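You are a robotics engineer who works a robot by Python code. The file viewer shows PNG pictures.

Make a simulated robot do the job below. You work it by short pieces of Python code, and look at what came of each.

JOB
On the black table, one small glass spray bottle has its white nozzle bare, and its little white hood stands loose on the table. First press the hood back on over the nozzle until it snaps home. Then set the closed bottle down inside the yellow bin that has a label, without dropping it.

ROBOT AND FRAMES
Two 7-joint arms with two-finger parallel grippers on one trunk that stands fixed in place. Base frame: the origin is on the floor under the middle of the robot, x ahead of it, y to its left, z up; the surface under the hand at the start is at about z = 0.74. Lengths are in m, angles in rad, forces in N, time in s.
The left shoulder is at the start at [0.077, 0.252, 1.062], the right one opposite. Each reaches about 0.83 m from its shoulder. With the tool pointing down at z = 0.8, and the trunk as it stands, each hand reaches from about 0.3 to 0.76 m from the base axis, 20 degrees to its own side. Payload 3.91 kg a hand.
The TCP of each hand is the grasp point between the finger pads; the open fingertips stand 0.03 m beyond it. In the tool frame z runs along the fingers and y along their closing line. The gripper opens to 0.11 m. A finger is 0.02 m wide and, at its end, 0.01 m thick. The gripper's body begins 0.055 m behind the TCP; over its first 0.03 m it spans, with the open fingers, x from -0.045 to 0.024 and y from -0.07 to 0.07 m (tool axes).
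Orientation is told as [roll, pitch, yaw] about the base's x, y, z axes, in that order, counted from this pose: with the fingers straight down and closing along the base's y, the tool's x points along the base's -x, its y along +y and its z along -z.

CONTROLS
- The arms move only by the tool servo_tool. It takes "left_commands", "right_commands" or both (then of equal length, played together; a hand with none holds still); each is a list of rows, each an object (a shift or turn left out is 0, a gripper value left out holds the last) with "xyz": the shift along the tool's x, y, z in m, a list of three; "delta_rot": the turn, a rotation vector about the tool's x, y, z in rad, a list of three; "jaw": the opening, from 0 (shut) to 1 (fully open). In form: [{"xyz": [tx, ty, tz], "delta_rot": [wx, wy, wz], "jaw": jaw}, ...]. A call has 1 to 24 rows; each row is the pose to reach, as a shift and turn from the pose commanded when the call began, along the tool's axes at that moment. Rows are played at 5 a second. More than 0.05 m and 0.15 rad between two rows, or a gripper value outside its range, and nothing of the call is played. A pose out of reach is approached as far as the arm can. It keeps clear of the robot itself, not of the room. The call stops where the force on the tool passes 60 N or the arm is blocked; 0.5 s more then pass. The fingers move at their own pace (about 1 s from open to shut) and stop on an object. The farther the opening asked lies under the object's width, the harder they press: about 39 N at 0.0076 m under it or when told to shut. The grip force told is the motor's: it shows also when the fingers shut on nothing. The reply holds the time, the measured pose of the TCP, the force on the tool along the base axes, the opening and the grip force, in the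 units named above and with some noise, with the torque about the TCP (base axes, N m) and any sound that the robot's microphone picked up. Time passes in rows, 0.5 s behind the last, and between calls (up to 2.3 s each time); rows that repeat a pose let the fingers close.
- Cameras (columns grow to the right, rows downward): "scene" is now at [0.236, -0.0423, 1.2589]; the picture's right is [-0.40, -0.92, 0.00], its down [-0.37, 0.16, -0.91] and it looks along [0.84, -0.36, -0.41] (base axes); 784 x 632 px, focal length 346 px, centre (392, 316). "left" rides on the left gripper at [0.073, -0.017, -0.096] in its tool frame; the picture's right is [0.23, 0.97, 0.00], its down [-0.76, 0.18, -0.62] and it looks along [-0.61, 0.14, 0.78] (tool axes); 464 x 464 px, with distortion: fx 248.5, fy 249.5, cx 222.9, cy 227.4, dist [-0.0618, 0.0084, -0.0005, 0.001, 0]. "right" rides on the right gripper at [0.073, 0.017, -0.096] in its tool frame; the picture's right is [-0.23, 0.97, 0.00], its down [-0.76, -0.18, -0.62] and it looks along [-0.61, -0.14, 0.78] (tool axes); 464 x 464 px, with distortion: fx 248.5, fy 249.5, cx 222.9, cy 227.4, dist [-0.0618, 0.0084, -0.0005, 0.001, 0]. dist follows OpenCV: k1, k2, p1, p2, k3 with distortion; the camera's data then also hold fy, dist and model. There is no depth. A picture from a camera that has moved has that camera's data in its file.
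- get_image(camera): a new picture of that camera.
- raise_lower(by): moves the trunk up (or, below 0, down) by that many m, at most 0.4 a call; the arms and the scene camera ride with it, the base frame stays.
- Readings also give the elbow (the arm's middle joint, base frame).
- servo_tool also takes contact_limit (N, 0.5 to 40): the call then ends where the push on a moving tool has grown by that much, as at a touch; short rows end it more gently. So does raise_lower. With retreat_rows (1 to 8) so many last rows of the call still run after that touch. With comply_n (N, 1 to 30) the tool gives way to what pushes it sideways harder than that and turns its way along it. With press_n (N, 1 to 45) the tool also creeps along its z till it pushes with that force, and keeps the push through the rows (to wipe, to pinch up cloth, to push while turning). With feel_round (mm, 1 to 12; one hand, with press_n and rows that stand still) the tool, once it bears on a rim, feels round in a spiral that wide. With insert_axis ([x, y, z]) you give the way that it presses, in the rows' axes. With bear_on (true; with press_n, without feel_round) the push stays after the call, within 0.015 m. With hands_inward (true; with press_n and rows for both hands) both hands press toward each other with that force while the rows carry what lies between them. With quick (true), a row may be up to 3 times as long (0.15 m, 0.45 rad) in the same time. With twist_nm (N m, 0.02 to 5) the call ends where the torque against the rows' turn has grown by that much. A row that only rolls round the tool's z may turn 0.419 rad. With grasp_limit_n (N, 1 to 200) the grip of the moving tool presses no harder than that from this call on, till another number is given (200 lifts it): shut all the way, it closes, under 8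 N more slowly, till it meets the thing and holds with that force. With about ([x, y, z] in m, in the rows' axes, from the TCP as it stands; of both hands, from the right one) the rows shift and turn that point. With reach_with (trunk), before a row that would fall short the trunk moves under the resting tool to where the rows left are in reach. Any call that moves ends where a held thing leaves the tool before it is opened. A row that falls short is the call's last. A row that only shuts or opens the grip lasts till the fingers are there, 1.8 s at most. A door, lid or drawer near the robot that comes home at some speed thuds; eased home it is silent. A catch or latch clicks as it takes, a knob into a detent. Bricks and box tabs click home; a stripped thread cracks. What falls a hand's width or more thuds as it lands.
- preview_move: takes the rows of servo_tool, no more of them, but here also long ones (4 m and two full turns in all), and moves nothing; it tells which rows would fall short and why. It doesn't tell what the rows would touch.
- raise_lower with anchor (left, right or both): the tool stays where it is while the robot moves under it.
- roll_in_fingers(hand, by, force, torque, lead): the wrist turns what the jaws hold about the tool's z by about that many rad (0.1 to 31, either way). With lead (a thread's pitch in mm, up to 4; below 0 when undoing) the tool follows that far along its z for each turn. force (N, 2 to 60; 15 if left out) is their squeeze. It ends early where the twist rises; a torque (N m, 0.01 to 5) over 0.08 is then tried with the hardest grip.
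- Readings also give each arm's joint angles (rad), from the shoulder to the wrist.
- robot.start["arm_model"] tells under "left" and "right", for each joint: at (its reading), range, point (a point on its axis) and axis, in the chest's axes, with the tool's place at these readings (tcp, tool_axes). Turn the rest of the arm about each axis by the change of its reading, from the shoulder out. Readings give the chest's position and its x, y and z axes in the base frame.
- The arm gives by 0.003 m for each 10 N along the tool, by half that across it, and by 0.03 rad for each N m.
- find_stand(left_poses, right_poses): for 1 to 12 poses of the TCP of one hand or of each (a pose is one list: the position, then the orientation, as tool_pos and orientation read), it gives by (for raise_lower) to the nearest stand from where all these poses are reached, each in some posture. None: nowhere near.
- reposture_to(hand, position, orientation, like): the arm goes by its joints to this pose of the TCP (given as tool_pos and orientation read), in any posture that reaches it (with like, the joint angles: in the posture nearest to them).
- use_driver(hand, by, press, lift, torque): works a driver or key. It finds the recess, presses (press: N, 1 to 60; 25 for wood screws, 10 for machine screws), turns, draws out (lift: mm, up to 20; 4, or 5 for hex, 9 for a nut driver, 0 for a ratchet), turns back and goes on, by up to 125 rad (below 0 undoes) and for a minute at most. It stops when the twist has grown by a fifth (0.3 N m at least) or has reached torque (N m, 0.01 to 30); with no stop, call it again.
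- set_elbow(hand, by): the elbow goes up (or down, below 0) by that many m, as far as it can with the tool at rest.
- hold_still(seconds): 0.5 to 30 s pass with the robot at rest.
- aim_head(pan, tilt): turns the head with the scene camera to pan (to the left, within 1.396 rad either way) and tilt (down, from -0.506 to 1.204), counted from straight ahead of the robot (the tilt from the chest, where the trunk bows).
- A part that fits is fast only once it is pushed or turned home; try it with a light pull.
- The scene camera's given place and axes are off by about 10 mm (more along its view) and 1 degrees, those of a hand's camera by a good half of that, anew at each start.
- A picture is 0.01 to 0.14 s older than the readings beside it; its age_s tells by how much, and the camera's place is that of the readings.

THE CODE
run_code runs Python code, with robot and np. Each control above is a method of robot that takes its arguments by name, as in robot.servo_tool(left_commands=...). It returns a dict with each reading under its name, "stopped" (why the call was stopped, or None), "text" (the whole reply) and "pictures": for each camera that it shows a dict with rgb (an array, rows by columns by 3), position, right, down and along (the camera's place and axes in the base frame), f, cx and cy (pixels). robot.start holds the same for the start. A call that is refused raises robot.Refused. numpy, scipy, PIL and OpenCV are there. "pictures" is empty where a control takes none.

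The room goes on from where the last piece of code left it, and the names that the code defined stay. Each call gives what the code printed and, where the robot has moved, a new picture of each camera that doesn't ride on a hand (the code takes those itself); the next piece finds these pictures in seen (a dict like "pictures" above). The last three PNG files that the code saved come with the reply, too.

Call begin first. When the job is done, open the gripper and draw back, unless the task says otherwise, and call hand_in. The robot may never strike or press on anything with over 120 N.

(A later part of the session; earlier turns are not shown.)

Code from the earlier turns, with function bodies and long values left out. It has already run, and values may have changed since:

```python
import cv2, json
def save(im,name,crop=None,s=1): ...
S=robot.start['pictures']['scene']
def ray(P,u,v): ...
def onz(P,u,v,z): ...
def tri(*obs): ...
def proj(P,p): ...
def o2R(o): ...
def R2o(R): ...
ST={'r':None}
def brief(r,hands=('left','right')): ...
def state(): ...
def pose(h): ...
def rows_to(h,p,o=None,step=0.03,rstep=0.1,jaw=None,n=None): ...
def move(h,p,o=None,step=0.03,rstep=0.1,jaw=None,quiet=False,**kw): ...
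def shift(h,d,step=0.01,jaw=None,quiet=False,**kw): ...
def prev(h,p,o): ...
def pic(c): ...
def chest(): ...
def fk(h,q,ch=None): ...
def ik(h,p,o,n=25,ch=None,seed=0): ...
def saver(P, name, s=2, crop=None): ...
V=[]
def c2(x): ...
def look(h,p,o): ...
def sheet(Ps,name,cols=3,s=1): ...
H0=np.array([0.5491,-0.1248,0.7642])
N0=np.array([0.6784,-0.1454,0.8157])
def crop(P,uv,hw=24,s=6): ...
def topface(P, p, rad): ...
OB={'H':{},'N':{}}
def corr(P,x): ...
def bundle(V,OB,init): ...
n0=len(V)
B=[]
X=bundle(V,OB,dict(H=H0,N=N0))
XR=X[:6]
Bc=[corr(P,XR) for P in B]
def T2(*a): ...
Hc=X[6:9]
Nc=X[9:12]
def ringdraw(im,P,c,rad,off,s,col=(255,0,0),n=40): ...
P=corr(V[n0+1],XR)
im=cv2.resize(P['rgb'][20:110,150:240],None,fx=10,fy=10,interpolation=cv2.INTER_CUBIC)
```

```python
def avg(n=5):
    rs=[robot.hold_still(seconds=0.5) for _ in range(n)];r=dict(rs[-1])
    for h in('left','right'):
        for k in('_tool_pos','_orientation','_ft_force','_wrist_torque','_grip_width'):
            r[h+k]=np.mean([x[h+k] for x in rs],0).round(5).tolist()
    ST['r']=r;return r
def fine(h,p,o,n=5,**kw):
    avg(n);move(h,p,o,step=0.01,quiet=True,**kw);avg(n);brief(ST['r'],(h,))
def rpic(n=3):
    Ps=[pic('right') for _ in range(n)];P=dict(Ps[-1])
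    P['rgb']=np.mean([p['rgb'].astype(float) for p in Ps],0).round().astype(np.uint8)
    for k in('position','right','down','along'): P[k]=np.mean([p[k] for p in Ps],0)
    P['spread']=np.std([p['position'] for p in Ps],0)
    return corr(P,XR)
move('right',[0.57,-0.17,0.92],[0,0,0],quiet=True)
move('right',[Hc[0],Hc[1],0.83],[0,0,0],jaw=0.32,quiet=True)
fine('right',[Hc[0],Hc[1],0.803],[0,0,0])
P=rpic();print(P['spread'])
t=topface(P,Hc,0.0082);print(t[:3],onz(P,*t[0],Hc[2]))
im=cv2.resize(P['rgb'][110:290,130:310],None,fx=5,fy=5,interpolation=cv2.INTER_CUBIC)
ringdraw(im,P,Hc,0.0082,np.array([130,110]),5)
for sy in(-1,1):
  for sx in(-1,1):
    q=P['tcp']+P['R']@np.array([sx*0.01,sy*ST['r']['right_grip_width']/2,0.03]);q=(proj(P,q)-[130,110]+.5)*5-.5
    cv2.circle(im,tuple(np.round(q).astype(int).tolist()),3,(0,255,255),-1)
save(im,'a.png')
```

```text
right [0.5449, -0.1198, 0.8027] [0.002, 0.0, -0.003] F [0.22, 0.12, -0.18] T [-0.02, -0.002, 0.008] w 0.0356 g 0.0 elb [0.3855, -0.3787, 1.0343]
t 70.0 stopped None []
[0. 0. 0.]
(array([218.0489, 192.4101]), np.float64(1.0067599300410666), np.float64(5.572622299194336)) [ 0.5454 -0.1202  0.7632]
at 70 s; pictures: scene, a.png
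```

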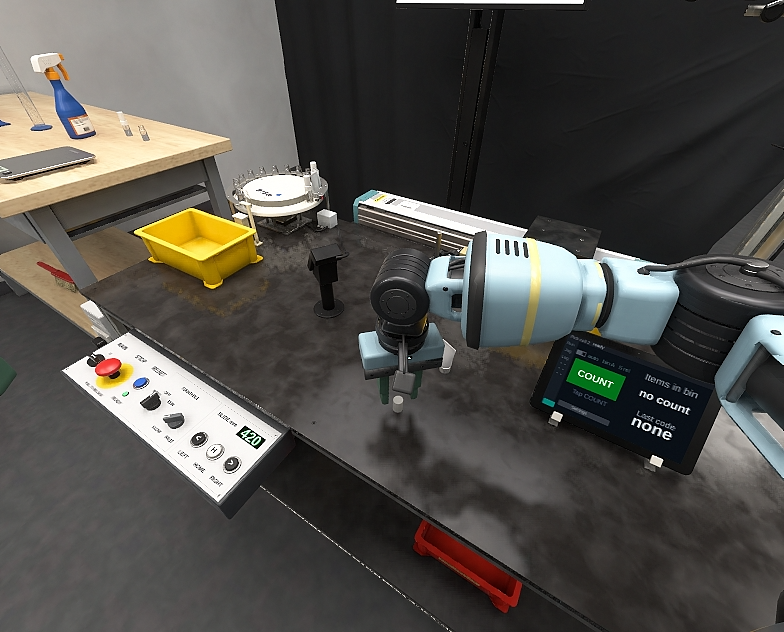

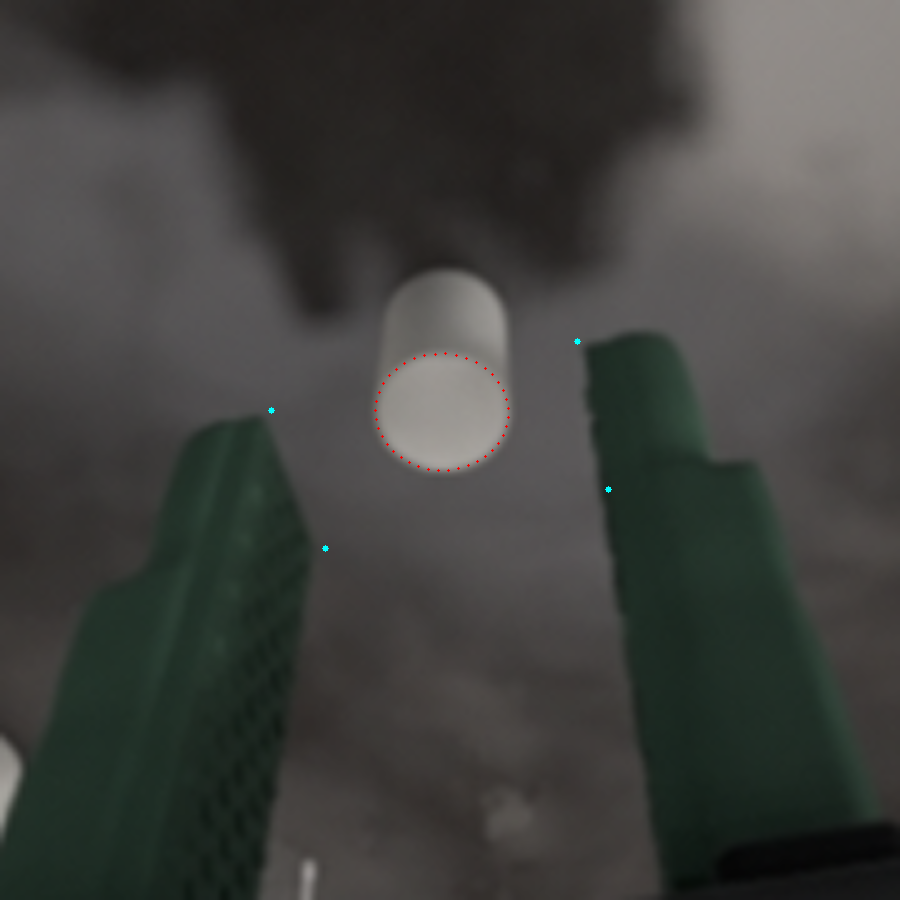

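```python
def rel(h,d,n=None,w=None,jaw=None,hold=1,**kw):
    # shift by d (base axes) from the commanded pose
    _,Ra=pose(h);dt=Ra.T@np.array(d,float);n=n or max(1,int(np.ceil(np.linalg.norm(dt)/0.005)))
    wt=np.zeros(3) if w is None else Ra.T@np.array(w,float)
    rows=[{'xyz':(dt*(i+1)/n).tolist(),'delta_rot':(wt*(i+1)/n).tolist()} for i in range(n)]
    rows+=[dict(rows[-1]) for _ in range(hold)]
    if jaw is not None:
        for x in rows:x['jaw']=jaw
    r=robot.servo_tool(**{h+'_commands':rows},**kw);brief(r,(h,));return r
p,_=pose('right')
rel('right',[Hc[0]-p[0],Hc[1]-p[1],0.776-p[2]],contact_limit=4)
avg(4);Pa=rpic();ta=topface(Pa,Hc,0.0082);print(Pa['tcp'],ta[:3],onz(Pa,*ta[0],Hc[2]))
r=robot.servo_tool(right_commands=[{'jaw':0.22},{'jaw':0.22}]);brief(r,('right',))
r=robot.servo_tool(right_commands=[{'jaw':0.0}]*5,grasp_limit_n=20);brief(r,('right',))
avg(4);Pb=rpic();tb=topface(Pb,Hc,0.0082);print(Pb['tcp'],tb[:3],onz(Pb,*tb[0],Hc[2]))
sheet([Pa['rgb'][150:290,150:290],Pb['rgb'][150:290,150:290]],'a.png',2,5)
```

```text
right [0.5445, -0.1202, 0.7753] [0.002, 0.0, -0.003] F [-0.2, 0.4, -0.5] T [-0.02, 0.0, -0.03] w 0.0356 g 0.1 elb [0.3844, -0.3779, 1.0195]
t 71.7 stopped None ["right joints allow a turn about the tool's z of: [1.92, -4.014]"]
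[ 0.5445 -0.1202  0.7754] (array([217.4482, 216.9009]), np.float64(1.015513534691068), np.float64(5.1355462074279785)) [ 0.5459 -0.1209  0.7632]
right [0.5445, -0.1202, 0.7754] [0.002, 0.0, -0.003] F [-0.8, 0.5, 0.0] T [-0.02, -0.01, -0.02] w 0.0246 g 0.0 elb [0.3844, -0.3779, 1.0195]
t 74.5 stopped None ["right joints allow a turn about the tool's z of: [1.92, -4.014]"]
right [0.5445, -0.1202, 0.7754] [0.002, 0.0, -0.003] F [0.1, -0.9, 0.2] T [-0.01, 0.02, 0.03] w 0.0158 g 17.8 elb [0.3844, -0.3779, 1.0195]
t 76.0 stopped None ["right joints allow a turn about the tool's z of: [1.92, -4.014]"]
[ 0.5445 -0.1202  0.7754] (array([216.1342, 217.2184]), np.float64(0.993200009803221), np.float64(4.528745174407959)) [ 0.5459 -0.1216  0.7632]
at 78 s; pictures: scene, a.png
```

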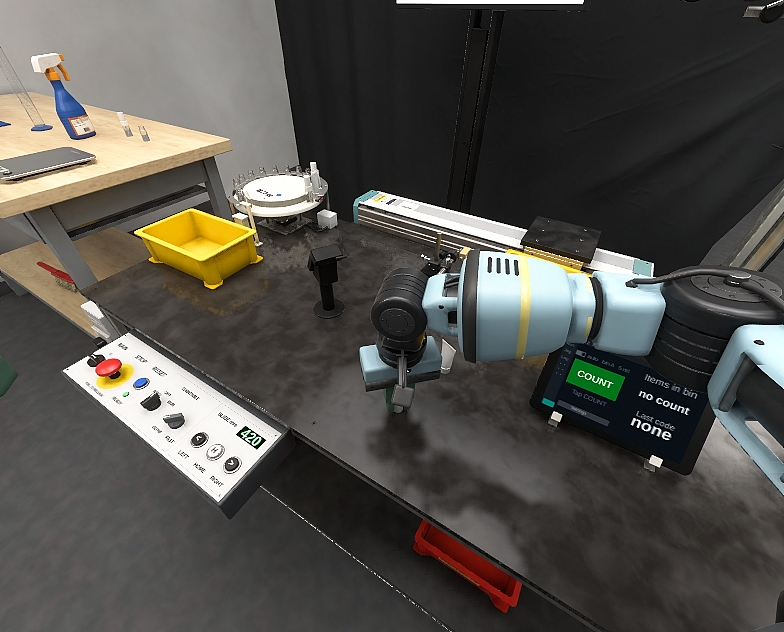

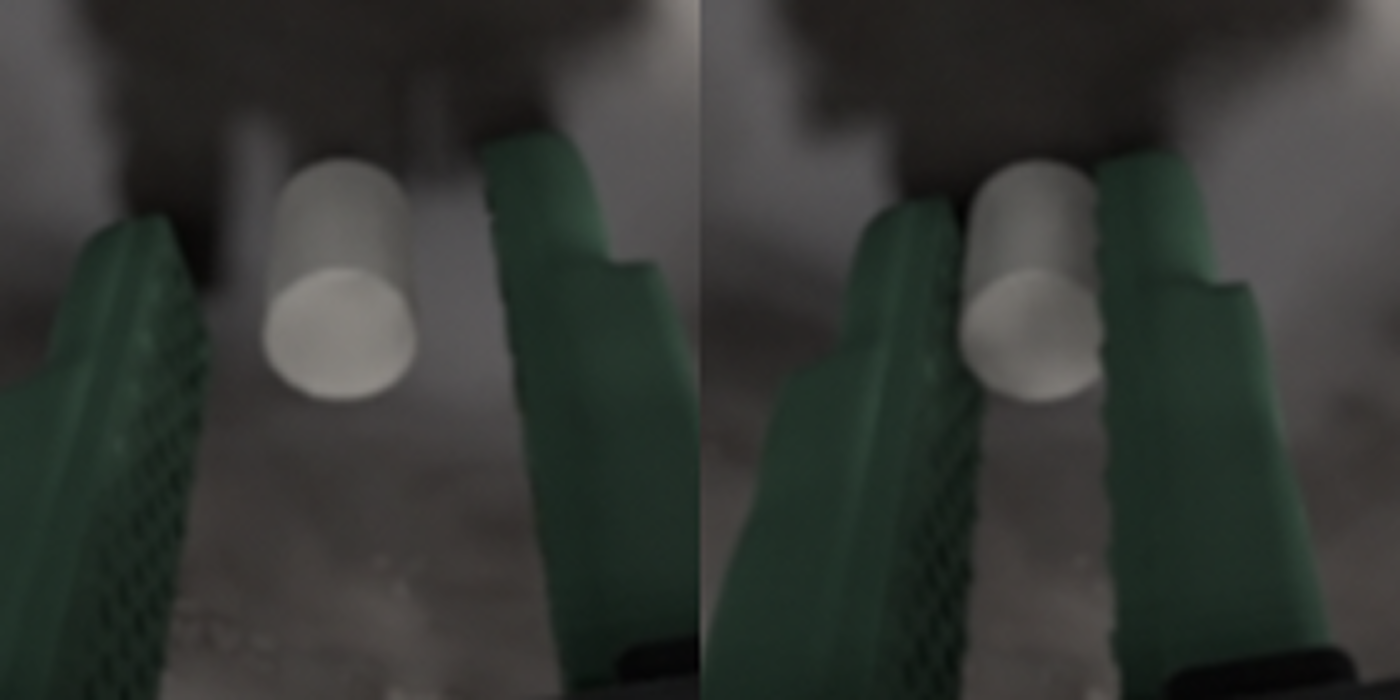

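```python
def camR(P): return np.array([P['right'],P['down'],P['along']]).T
hood_top_c=camR(Pa).T@(onz(Pa,216.9,217.0,Hc[2])-Pa['position'])
hood_ax_c=camR(Pa).T@np.array([0,0,-1.])
HL=0.0236
def hood_now(P):
    top=P['position']+camR(P)@hood_top_c;ax=camR(P)@hood_ax_c;return top,top+ax*HL,ax
rel('right',[0,0,0.02])
move('right',[0.545,-0.12,0.875],[0,0,0],step=0.02,quiet=True)
move('right',[Nc[0]-0.001,Nc[1]+0.001,0.875],[0,0,0],step=0.02,quiet=True)
fine('right',[Nc[0]-0.001,Nc[1]+0.001,0.866],[0,0,0],n=1)
def check(name='a.png',fit=True):
    P=rpic(4);top,bot,ax=hood_now(P);print('hood top',top,'bot',bot,'ax',ax)
    off=np.array([180,140]);s=10
    im=cv2.resize(P['rgb'][140:240,180:260],None,fx=s,fy=s,interpolation=cv2.INTER_CUBIC);im0=im.copy()
    ringdraw(im,P,top,0.0082,off,s,(0,255,0));ringdraw(im,P,bot,0.0082,off,s,(0,255,0))
    for z,rad in[(Nc[2],0.0052),(0.7935,0.0065),(0.7865,0.01),(0.773,0.01)]: ringdraw(im,P,[Nc[0],Nc[1],z],rad,off,s)
    sheet([im0,im],name,2);return P
P1=check()
```

```text
right [0.5447, -0.1211, 0.797] [0.002, 0.0, -0.003] F [0.9, 0.3, 0.1] T [0.02, -0.03, 0.03] w 0.0158 g 17.8 elb [0.3807, -0.3808, 1.0303]
t 79.3 stopped None ["right joints allow a turn about the tool's z of: [1.92, -4.014]"]
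right [0.6812, -0.1422, 0.8651] [0.001, 0.006, 0.001] F [0.1, 0.1, 0.0] T [-0.01, -0.02, 0.01] w 0.0158 g 18.7 elb [0.4098, -0.2878, 1.0596]
t 84.4 stopped None []
hood top [ 0.6825 -0.1439  0.851 ] bot [ 0.6824 -0.1439  0.8274] ax [-0.0047  0.0023 -1.    ]
at 84 s; pictures: scene, a.png
```

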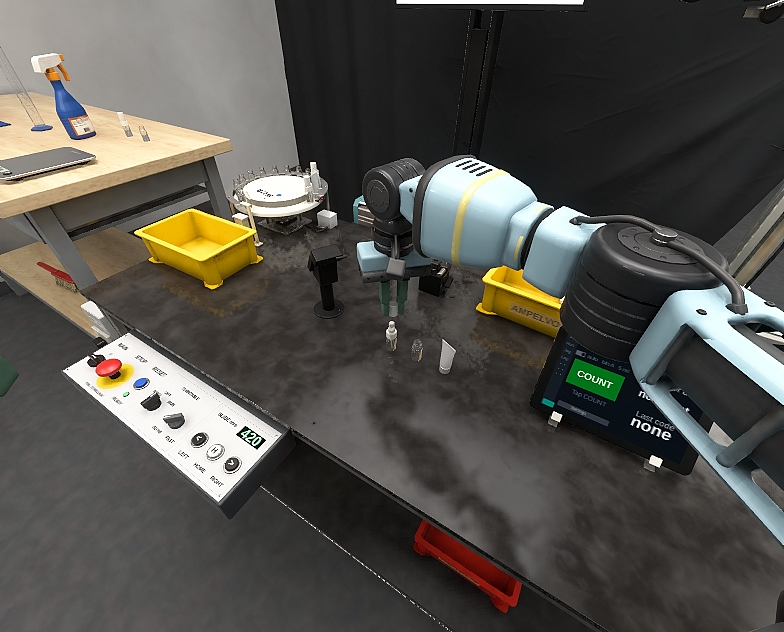

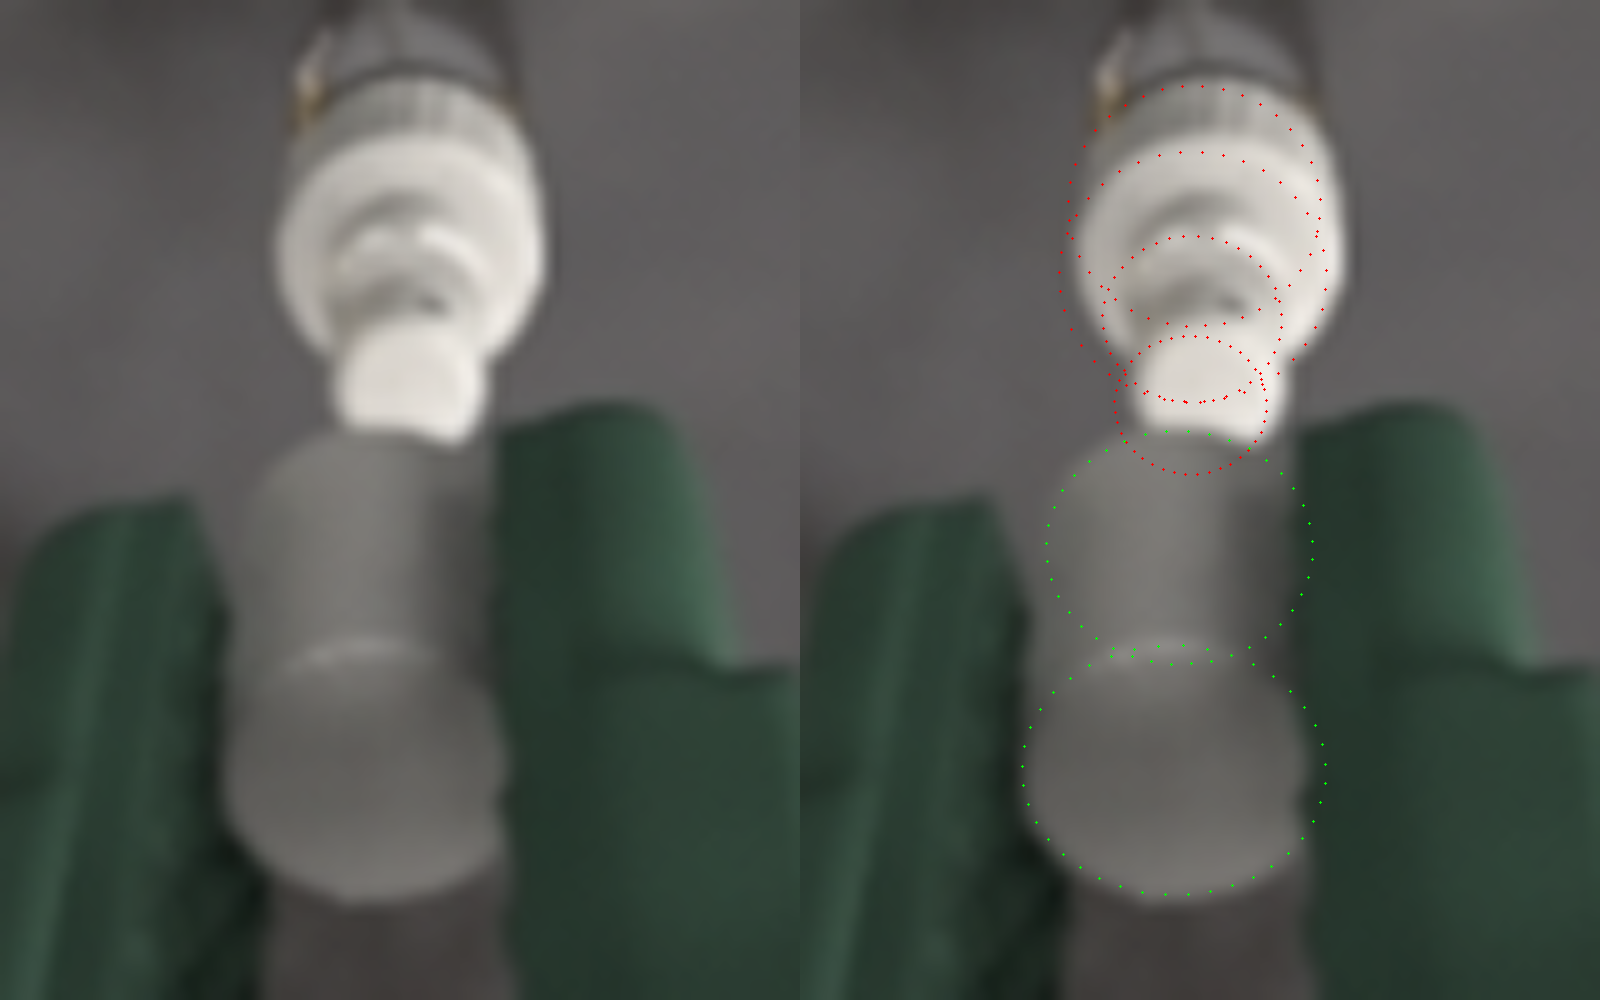

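```python
print(ST['r']['left_joint angles'])
yaw=-1.1;D=0.135
pL=np.array([Nc[0]-D*np.cos(yaw),Nc[1]-D*np.sin(yaw),0.805]);oL=[0,-0.62,yaw];print(pL)
ik('left',pL,oL,n=14)
prev('left',pL,oL)
print('scanner',tri((S,267,441),(corr(V[n0+2],XR),308,146)), tri((S,262,380),(seen['scene'],325,250)))
```

```text
[2.522, 0.927, -1.398, 1.991, -1.136, 1.902, -1.979]
[ 0.6218 -0.0232  0.805 ]
  q [ 2.42  0.08 -2.43  1.35 -0.62  0.29  2.65] margin 0.14 elb [0.4  0.26 1.14]
  q [ 1.5   0.16 -0.89  1.35 -2.18  1.27  2.89] margin 0.12 elb [0.36 0.28 0.89]
  q [ 1.72  0.28 -1.27  1.35  1.22 -1.04 -0.12] margin 0.68 elb [0.38 0.32 0.95]
  q [ 1.98  0.3  -1.67  1.35  1.49 -0.78 -0.05] margin 0.71 elb [0.4  0.32 1.01]
left hand would fall short: row 6 (row 6: joint 7 at its end (1 is at the shoulder); short by 0.033 m and 0.087 rad; another posture of the arm reaches the last pose; with reach_with the robot looks for a place from which the rows are in reach)
scanner (array([ 0.8437, -0.0268,  0.733 ]), [0.004, 0.004]) (array([ 0.9197, -0.0361,  0.8276]), [0.0024, 0.0024])
at 84 s; pictures: scene
```

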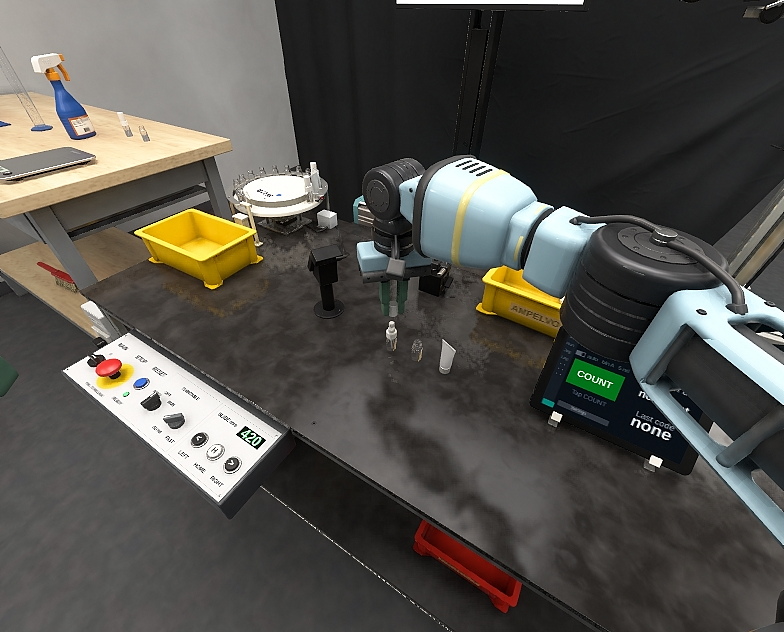

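```python
rel('right',[0,0,0.04],n=4)
s=ik('left',np.array([0.50,0.22,1.02]),[0,-0.5,-0.8],n=14)
q=[x for x in s if x[4]>0 and x[0]>1][0]
try:
    r=robot.reposture_to(hand='left',position=[0.50,0.22,1.02],orientation=[0,-0.5,-0.8],like=q.tolist());brief(r);print(r['left_joint angles'])
except robot.Refused as e: print('refused',e)
prev('left',pL,oL)
```

```text
right [0.6823, -0.1425, 0.9063] [0.001, 0.006, 0.001] F [0.0, -0.4, 1.0] T [-0.01, -0.01, -0.01] w 0.0158 g 17.6 elb [0.4083, -0.2843, 1.0806]
t 85.5 stopped None ["right joints allow a turn about the tool's z of: [2.443, -3.491]"]
  q [ 0.16  2.46  0.43  2.06 -0.79  0.62  2.99] margin 0.01 elb [0.2  0.45 1.3 ]
  q [-0.39  2.11  1.2   2.06 -1.31  1.09 -2.94] margin 0.06 elb [0.24 0.52 1.17]
  q [ 2.14  1.03 -1.19  2.06 -1.51  1.42 -2.89] margin 0.12 elb [0.27 0.52 1.08]
  q [ 2.13  1.03 -1.19  2.06  1.63 -1.42  0.26] margin 0.45 elb [0.27 0.52 1.08]
left [0.5003, 0.2196, 1.0196] [0.001, -0.499, -0.798] F [0.3, 0.2, -0.1] T [0.0, 0.0, 0.0] w 0.1101 g 0.1 elb [0.2766, 0.5236, 1.0733]
right [0.6822, -0.1427, 0.9058] [0.001, 0.006, 0.001] F [0.4, 0.8, -0.4] T [-0.03, -0.04, 0.01] w 0.0158 g 18.2 elb [0.4084, -0.2857, 1.0844]
t 91.2 stopped None []
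[2.117, 1.021, -1.152, 2.059, 1.632, -1.449, 0.258]
every row is in reach
at 91 s; pictures: scene
```

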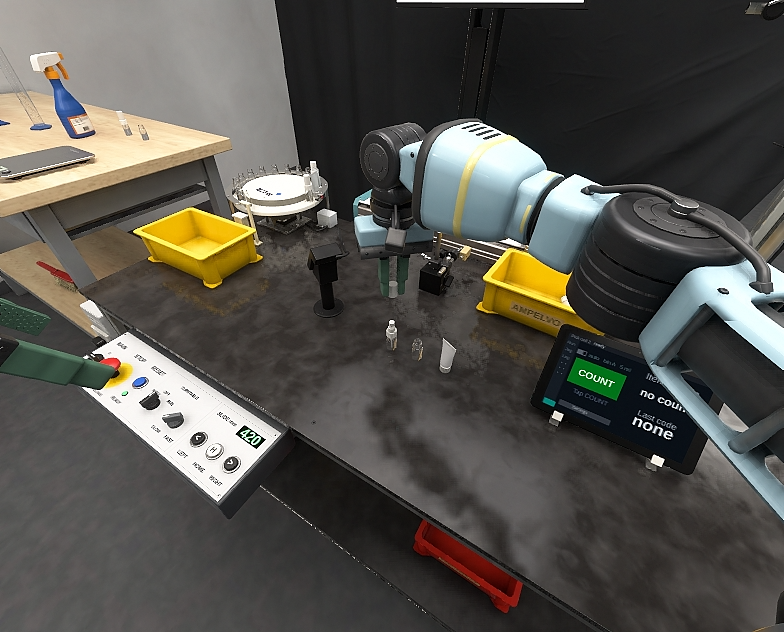

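```python
move('left',[0.60,0.04,0.88],oL)
move('left',pL,oL,step=0.015)
def lpic(n=4):
    Ps=[pic('left') for _ in range(n)];P=dict(Ps[-1])
    P['rgb']=np.mean([p['rgb'].astype(float) for p in Ps],0).round().astype(np.uint8);return P
PL=lpic();save(PL,'a.png',s=2);print(proj(PL,Nc),PL['position'])
```

```text
left [0.5991, 0.0415, 0.8806] [0.002, -0.621, -1.103] F [-0.4, 0.0, 0.4] T [-0.03, -0.02, -0.02] w 0.1101 g 0.1 elb [0.3738, 0.3881, 0.9935]
t 93.6 stopped None ["left joints allow a turn about the tool's z of: [2.967, -3.142]"]
left [0.6215, -0.0249, 0.8059] [0.002, -0.621, -1.104] F [-0.1, 0.0, -0.6] T [0.02, 0.02, 0.01] w 0.1101 g 0.0 elb [0.3875, 0.3171, 0.9641]
t 95.3 stopped None ["left joints allow a turn about the tool's z of: [2.967, -3.665]"]
[198.1851 260.7962] [0.5556 0.071  0.8426]
at 95 s; pictures: scene, a.png
```

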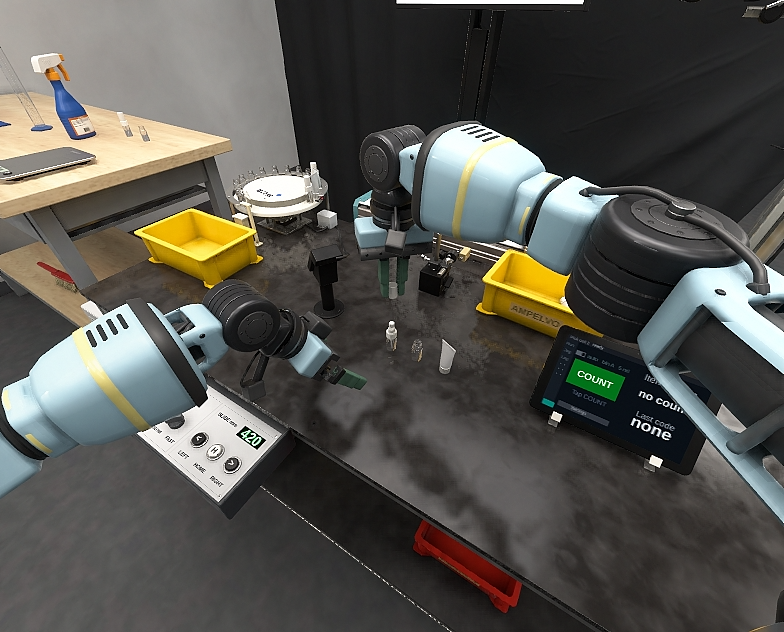

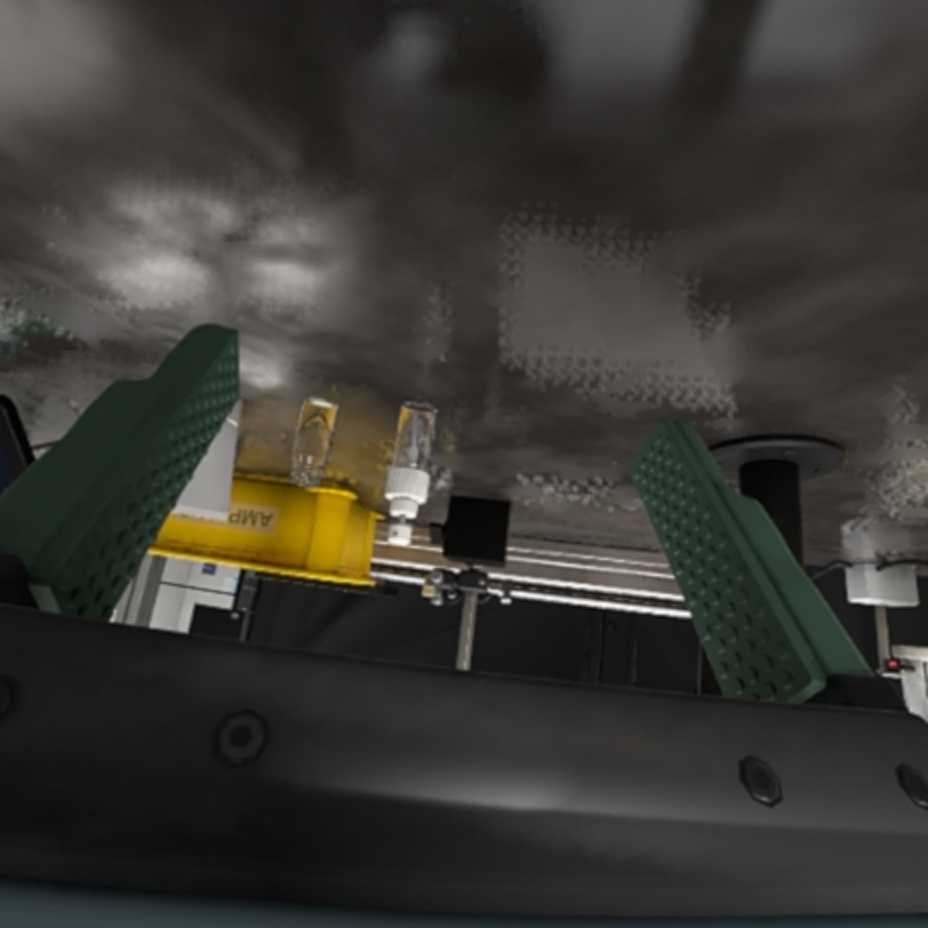

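```python
def projN(P,pts):
    q=pts-P['position'];c=q@camR(P);x=c[...,0]/c[...,2];y=c[...,1]/c[...,2]
    if 'dist' in P:
        k1,k2,p1,p2,k3=P['dist'];r=x*x+y*y;g=1+k1*r+k2*r*r
        x,y=x*g+2*p1*x*y+p2*(r+2*x*x),y*g+p1*(r+2*y*y)+2*p2*x*y
    return (P['cx']+P['f']*x).astype(np.float32),(P['cy']+P.get('fy',P['f'])*y).astype(np.float32)
def rect(P,c,z0,z1,hw=0.025,ppm=10000,grid=True):
    d=np.array(c[:2])-P['position'][:2];d/=np.linalg.norm(d);rt=np.array([d[1],-d[0],0])
    us=np.arange(-hw,hw,1/ppm);zs=np.arange(z1,z0,-1/ppm)
    pts=np.array([c[0],c[1],0])+us[None,:,None]*rt+zs[:,None,None]*np.array([0,0,1.])
    im=cv2.remap(P['rgb'],*projN(P,pts),cv2.INTER_CUBIC)
    if grid:
        im[::8,len(us)//2]=(255,0,0)
        for z in np.arange(np.ceil(z0*100)/100,z1,0.01):
            j=int(round((z1-z)*ppm));cv2.line(im,(0,j),(25,j),(0,255,255),1);cv2.putText(im,'%.2f'%z,(28,j+4),0,0.45,(0,255,255),1)
    return im,rt
rel('right',[0,0.001,-0.05],n=6)
rel('right',[0,0,-0.007])
PL=lpic(6)
# shift the left camera so that the nozzle top falls on its known place
o,d=ray(PL,199.3,270.3);XLoff=(Nc-o)-d*((Nc-o)@d);print(XLoff)
def lfix(P):
    Q=dict(PLref);Q['rgb']=P['rgb'];return Q
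PLref=dict(PL);PLref['position']=PL['position']+XLoff
im,rt=rect(lfix(PL),Nc,0.735,0.85);print(rt);save(im,'b.png')
P1=check()
```

```text
right [0.6817, -0.1424, 0.8568] [0.0, 0.006, 0.001] F [-0.2, -0.3, -0.4] T [-0.01, 0.03, 0.0] w 0.0158 g 18.3 elb [0.4077, -0.2829, 1.0562]
t 96.9 stopped None ["right joints allow a turn about the tool's z of: [2.443, -3.491]"]
right [0.6814, -0.1407, 0.8493] [0.001, 0.006, 0.001] F [0.0, -0.5, 0.6] T [-0.03, 0.0, 0.01] w 0.0158 g 17.9 elb [0.4082, -0.2836, 1.0529]
t 97.6 stopped None ["right joints allow a turn about the tool's z of: [2.443, -3.491]"]
[-0.0021 -0.0004 -0.0075]
[-0.8541 -0.52    0.    ]
hood top [ 0.6826 -0.1426  0.8353] bot [ 0.6825 -0.1426  0.8117] ax [-0.0039  0.0012 -1.    ]
at 98 s; pictures: scene, b.png, a.png
```

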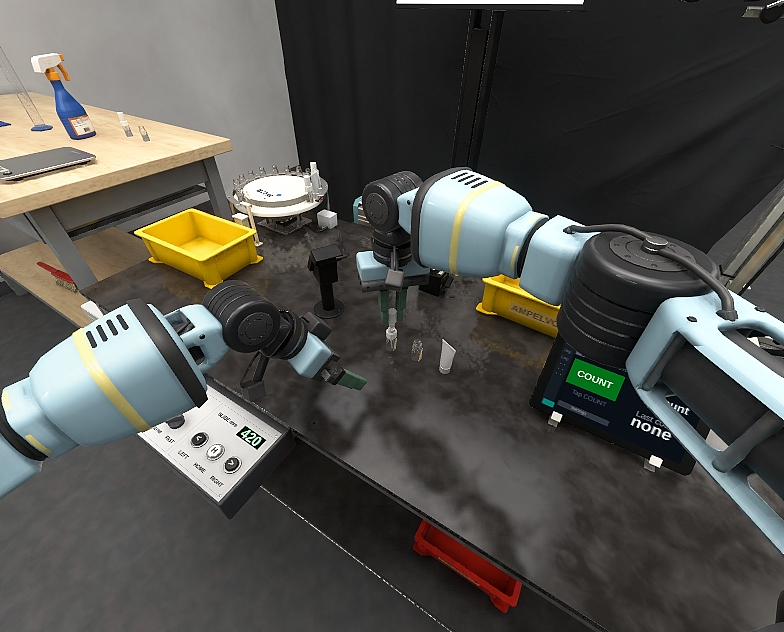

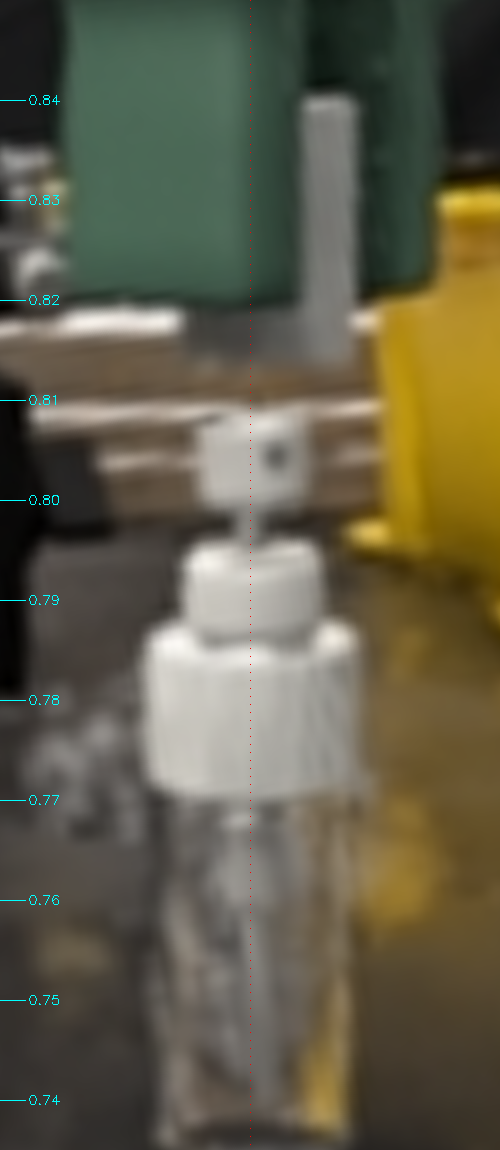

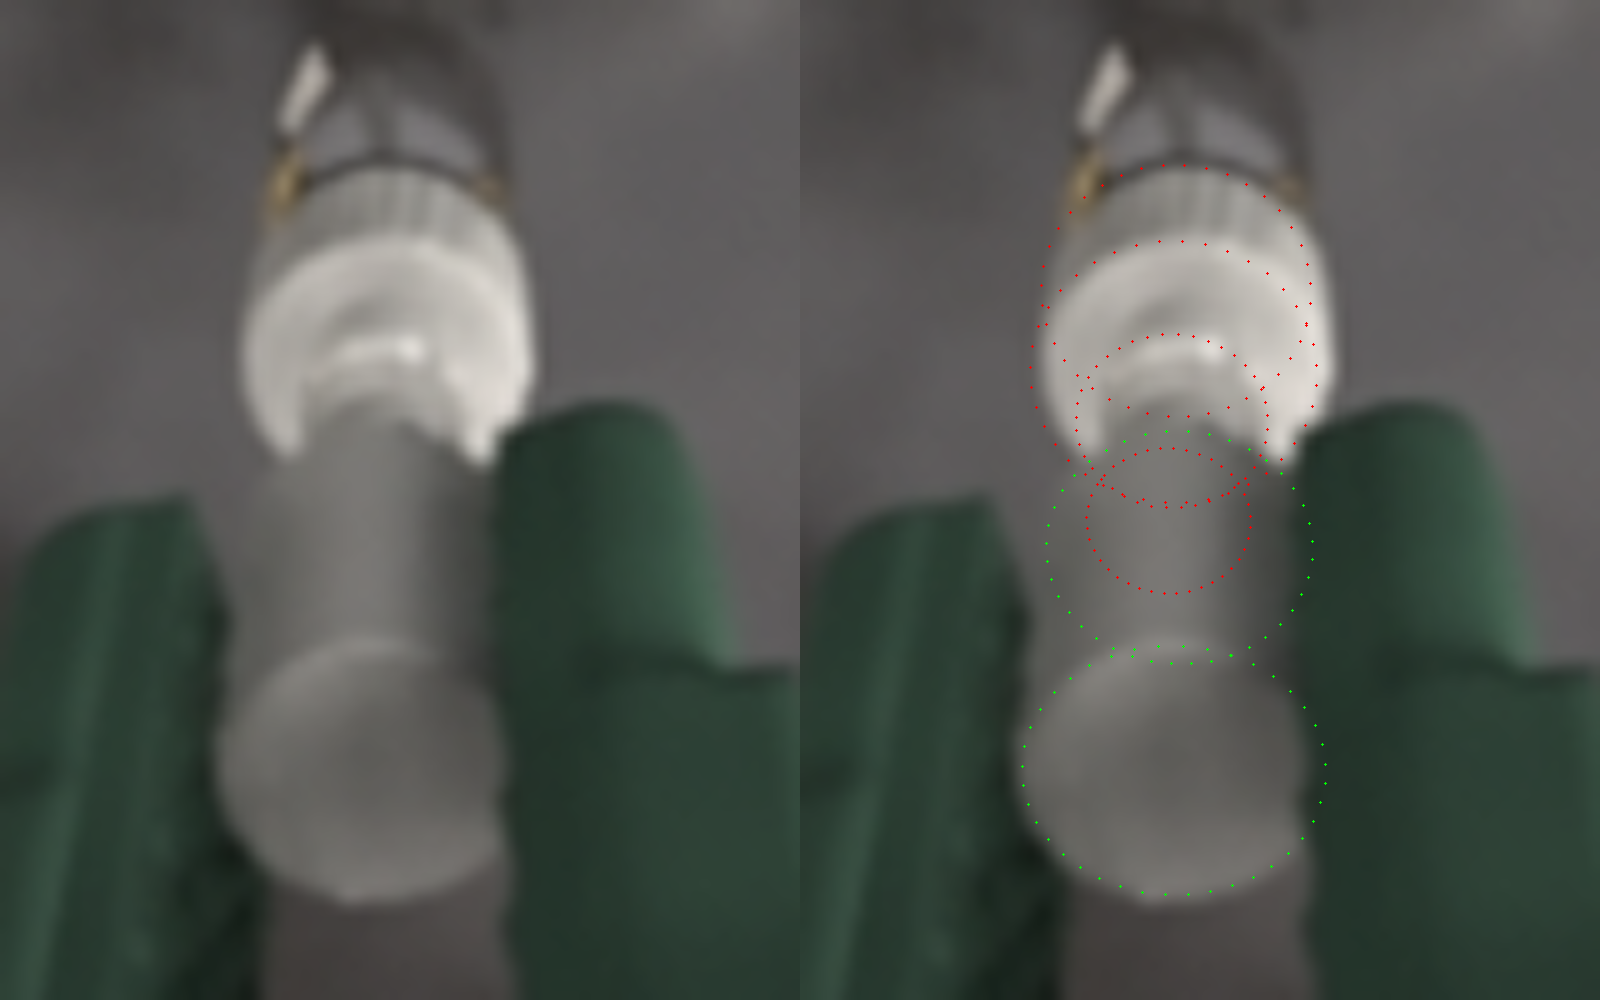

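```python
rel('right',[0.0015,0.0001,-0.003],hold=2)
def side(name='b.png',z0=0.765,z1=0.845):
    im,rt=rect(lfix(lpic(6)),Nc,z0,z1,ppm=14000,hw=0.022);save(im,name);return im
im=side()
P1=check()
```

```text
right [0.684, -0.1421, 0.8457] [0.001, 0.006, 0.003] F [0.2, 1.2, 0.0] T [-0.02, 0.02, 0.01] w 0.0158 g 17.4 elb [0.4076, -0.2805, 1.0516]
t 98.3 stopped None ["right joints allow a turn about the tool's z of: [2.443, -3.491]"]
hood top [ 0.6845 -0.1423  0.832 ] bot [ 0.6844 -0.1422  0.8084] ax [-0.0028  0.0011 -1.    ]
at 98 s; pictures: scene, b.png, a.png
```

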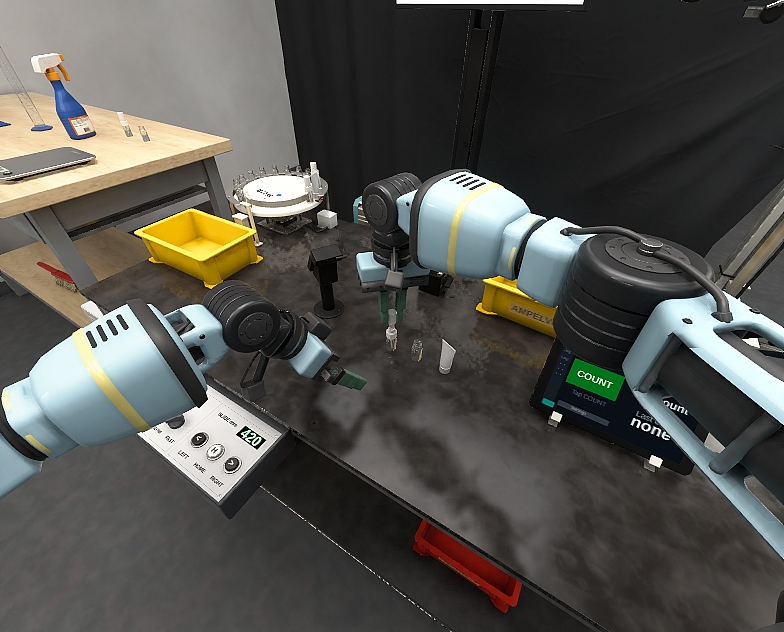

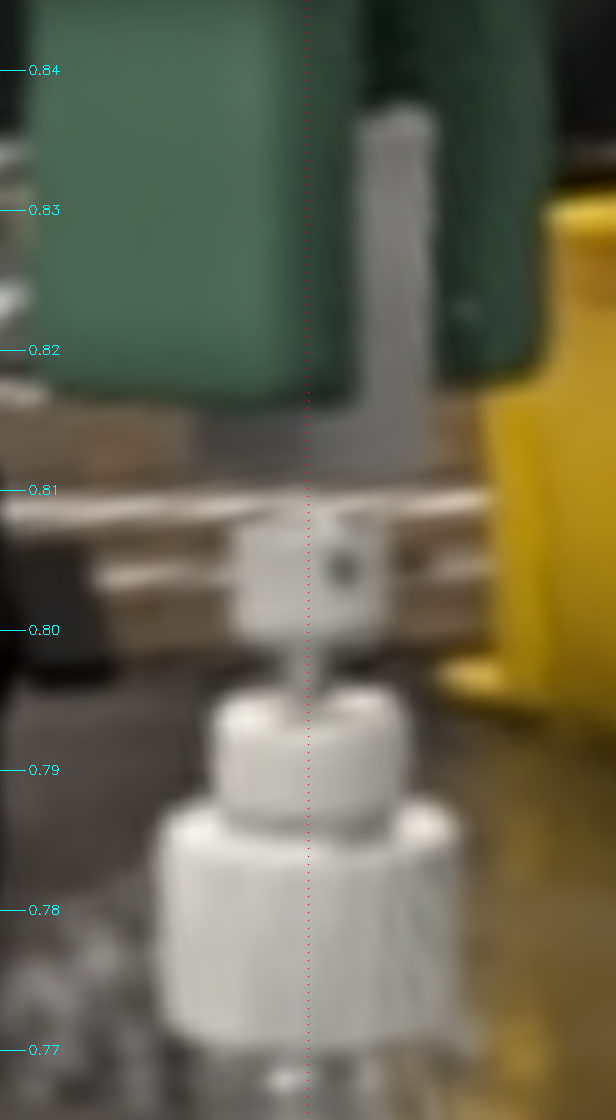

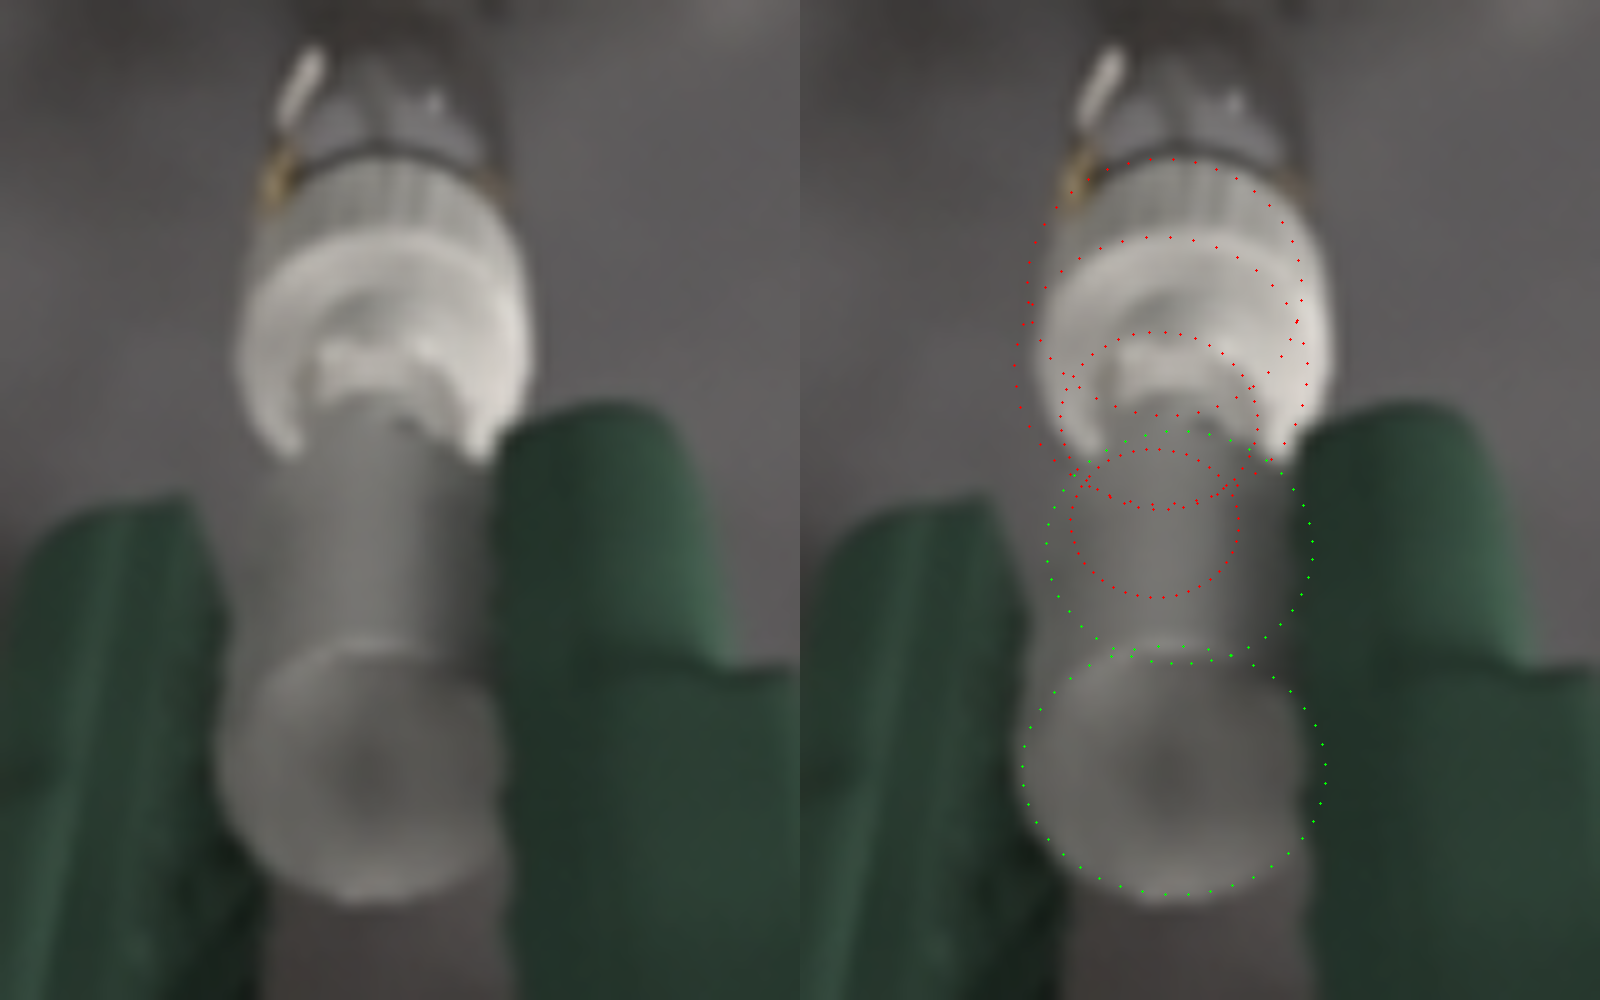

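```python
r=rel('right',[0,0.0001,-0.013],n=10,contact_limit=2.5,hold=2)
im=side()
P1=check()
```

```text
right [0.6839, -0.1421, 0.8321] [0.001, 0.006, 0.001] F [0.2, -0.5, -0.2] T [0.0, 0.03, 0.01] w 0.0158 g 18.4 elb [0.4103, -0.2776, 1.0407]
t 100.9 stopped None ["right joints allow a turn about the tool's z of: [2.443, -3.491]"]
hood top [ 0.6861 -0.1416  0.8188] bot [ 0.6859 -0.1416  0.7952] ax [-0.0057  0.0009 -1.    ]
at 101 s; pictures: scene, b.png, a.png
```

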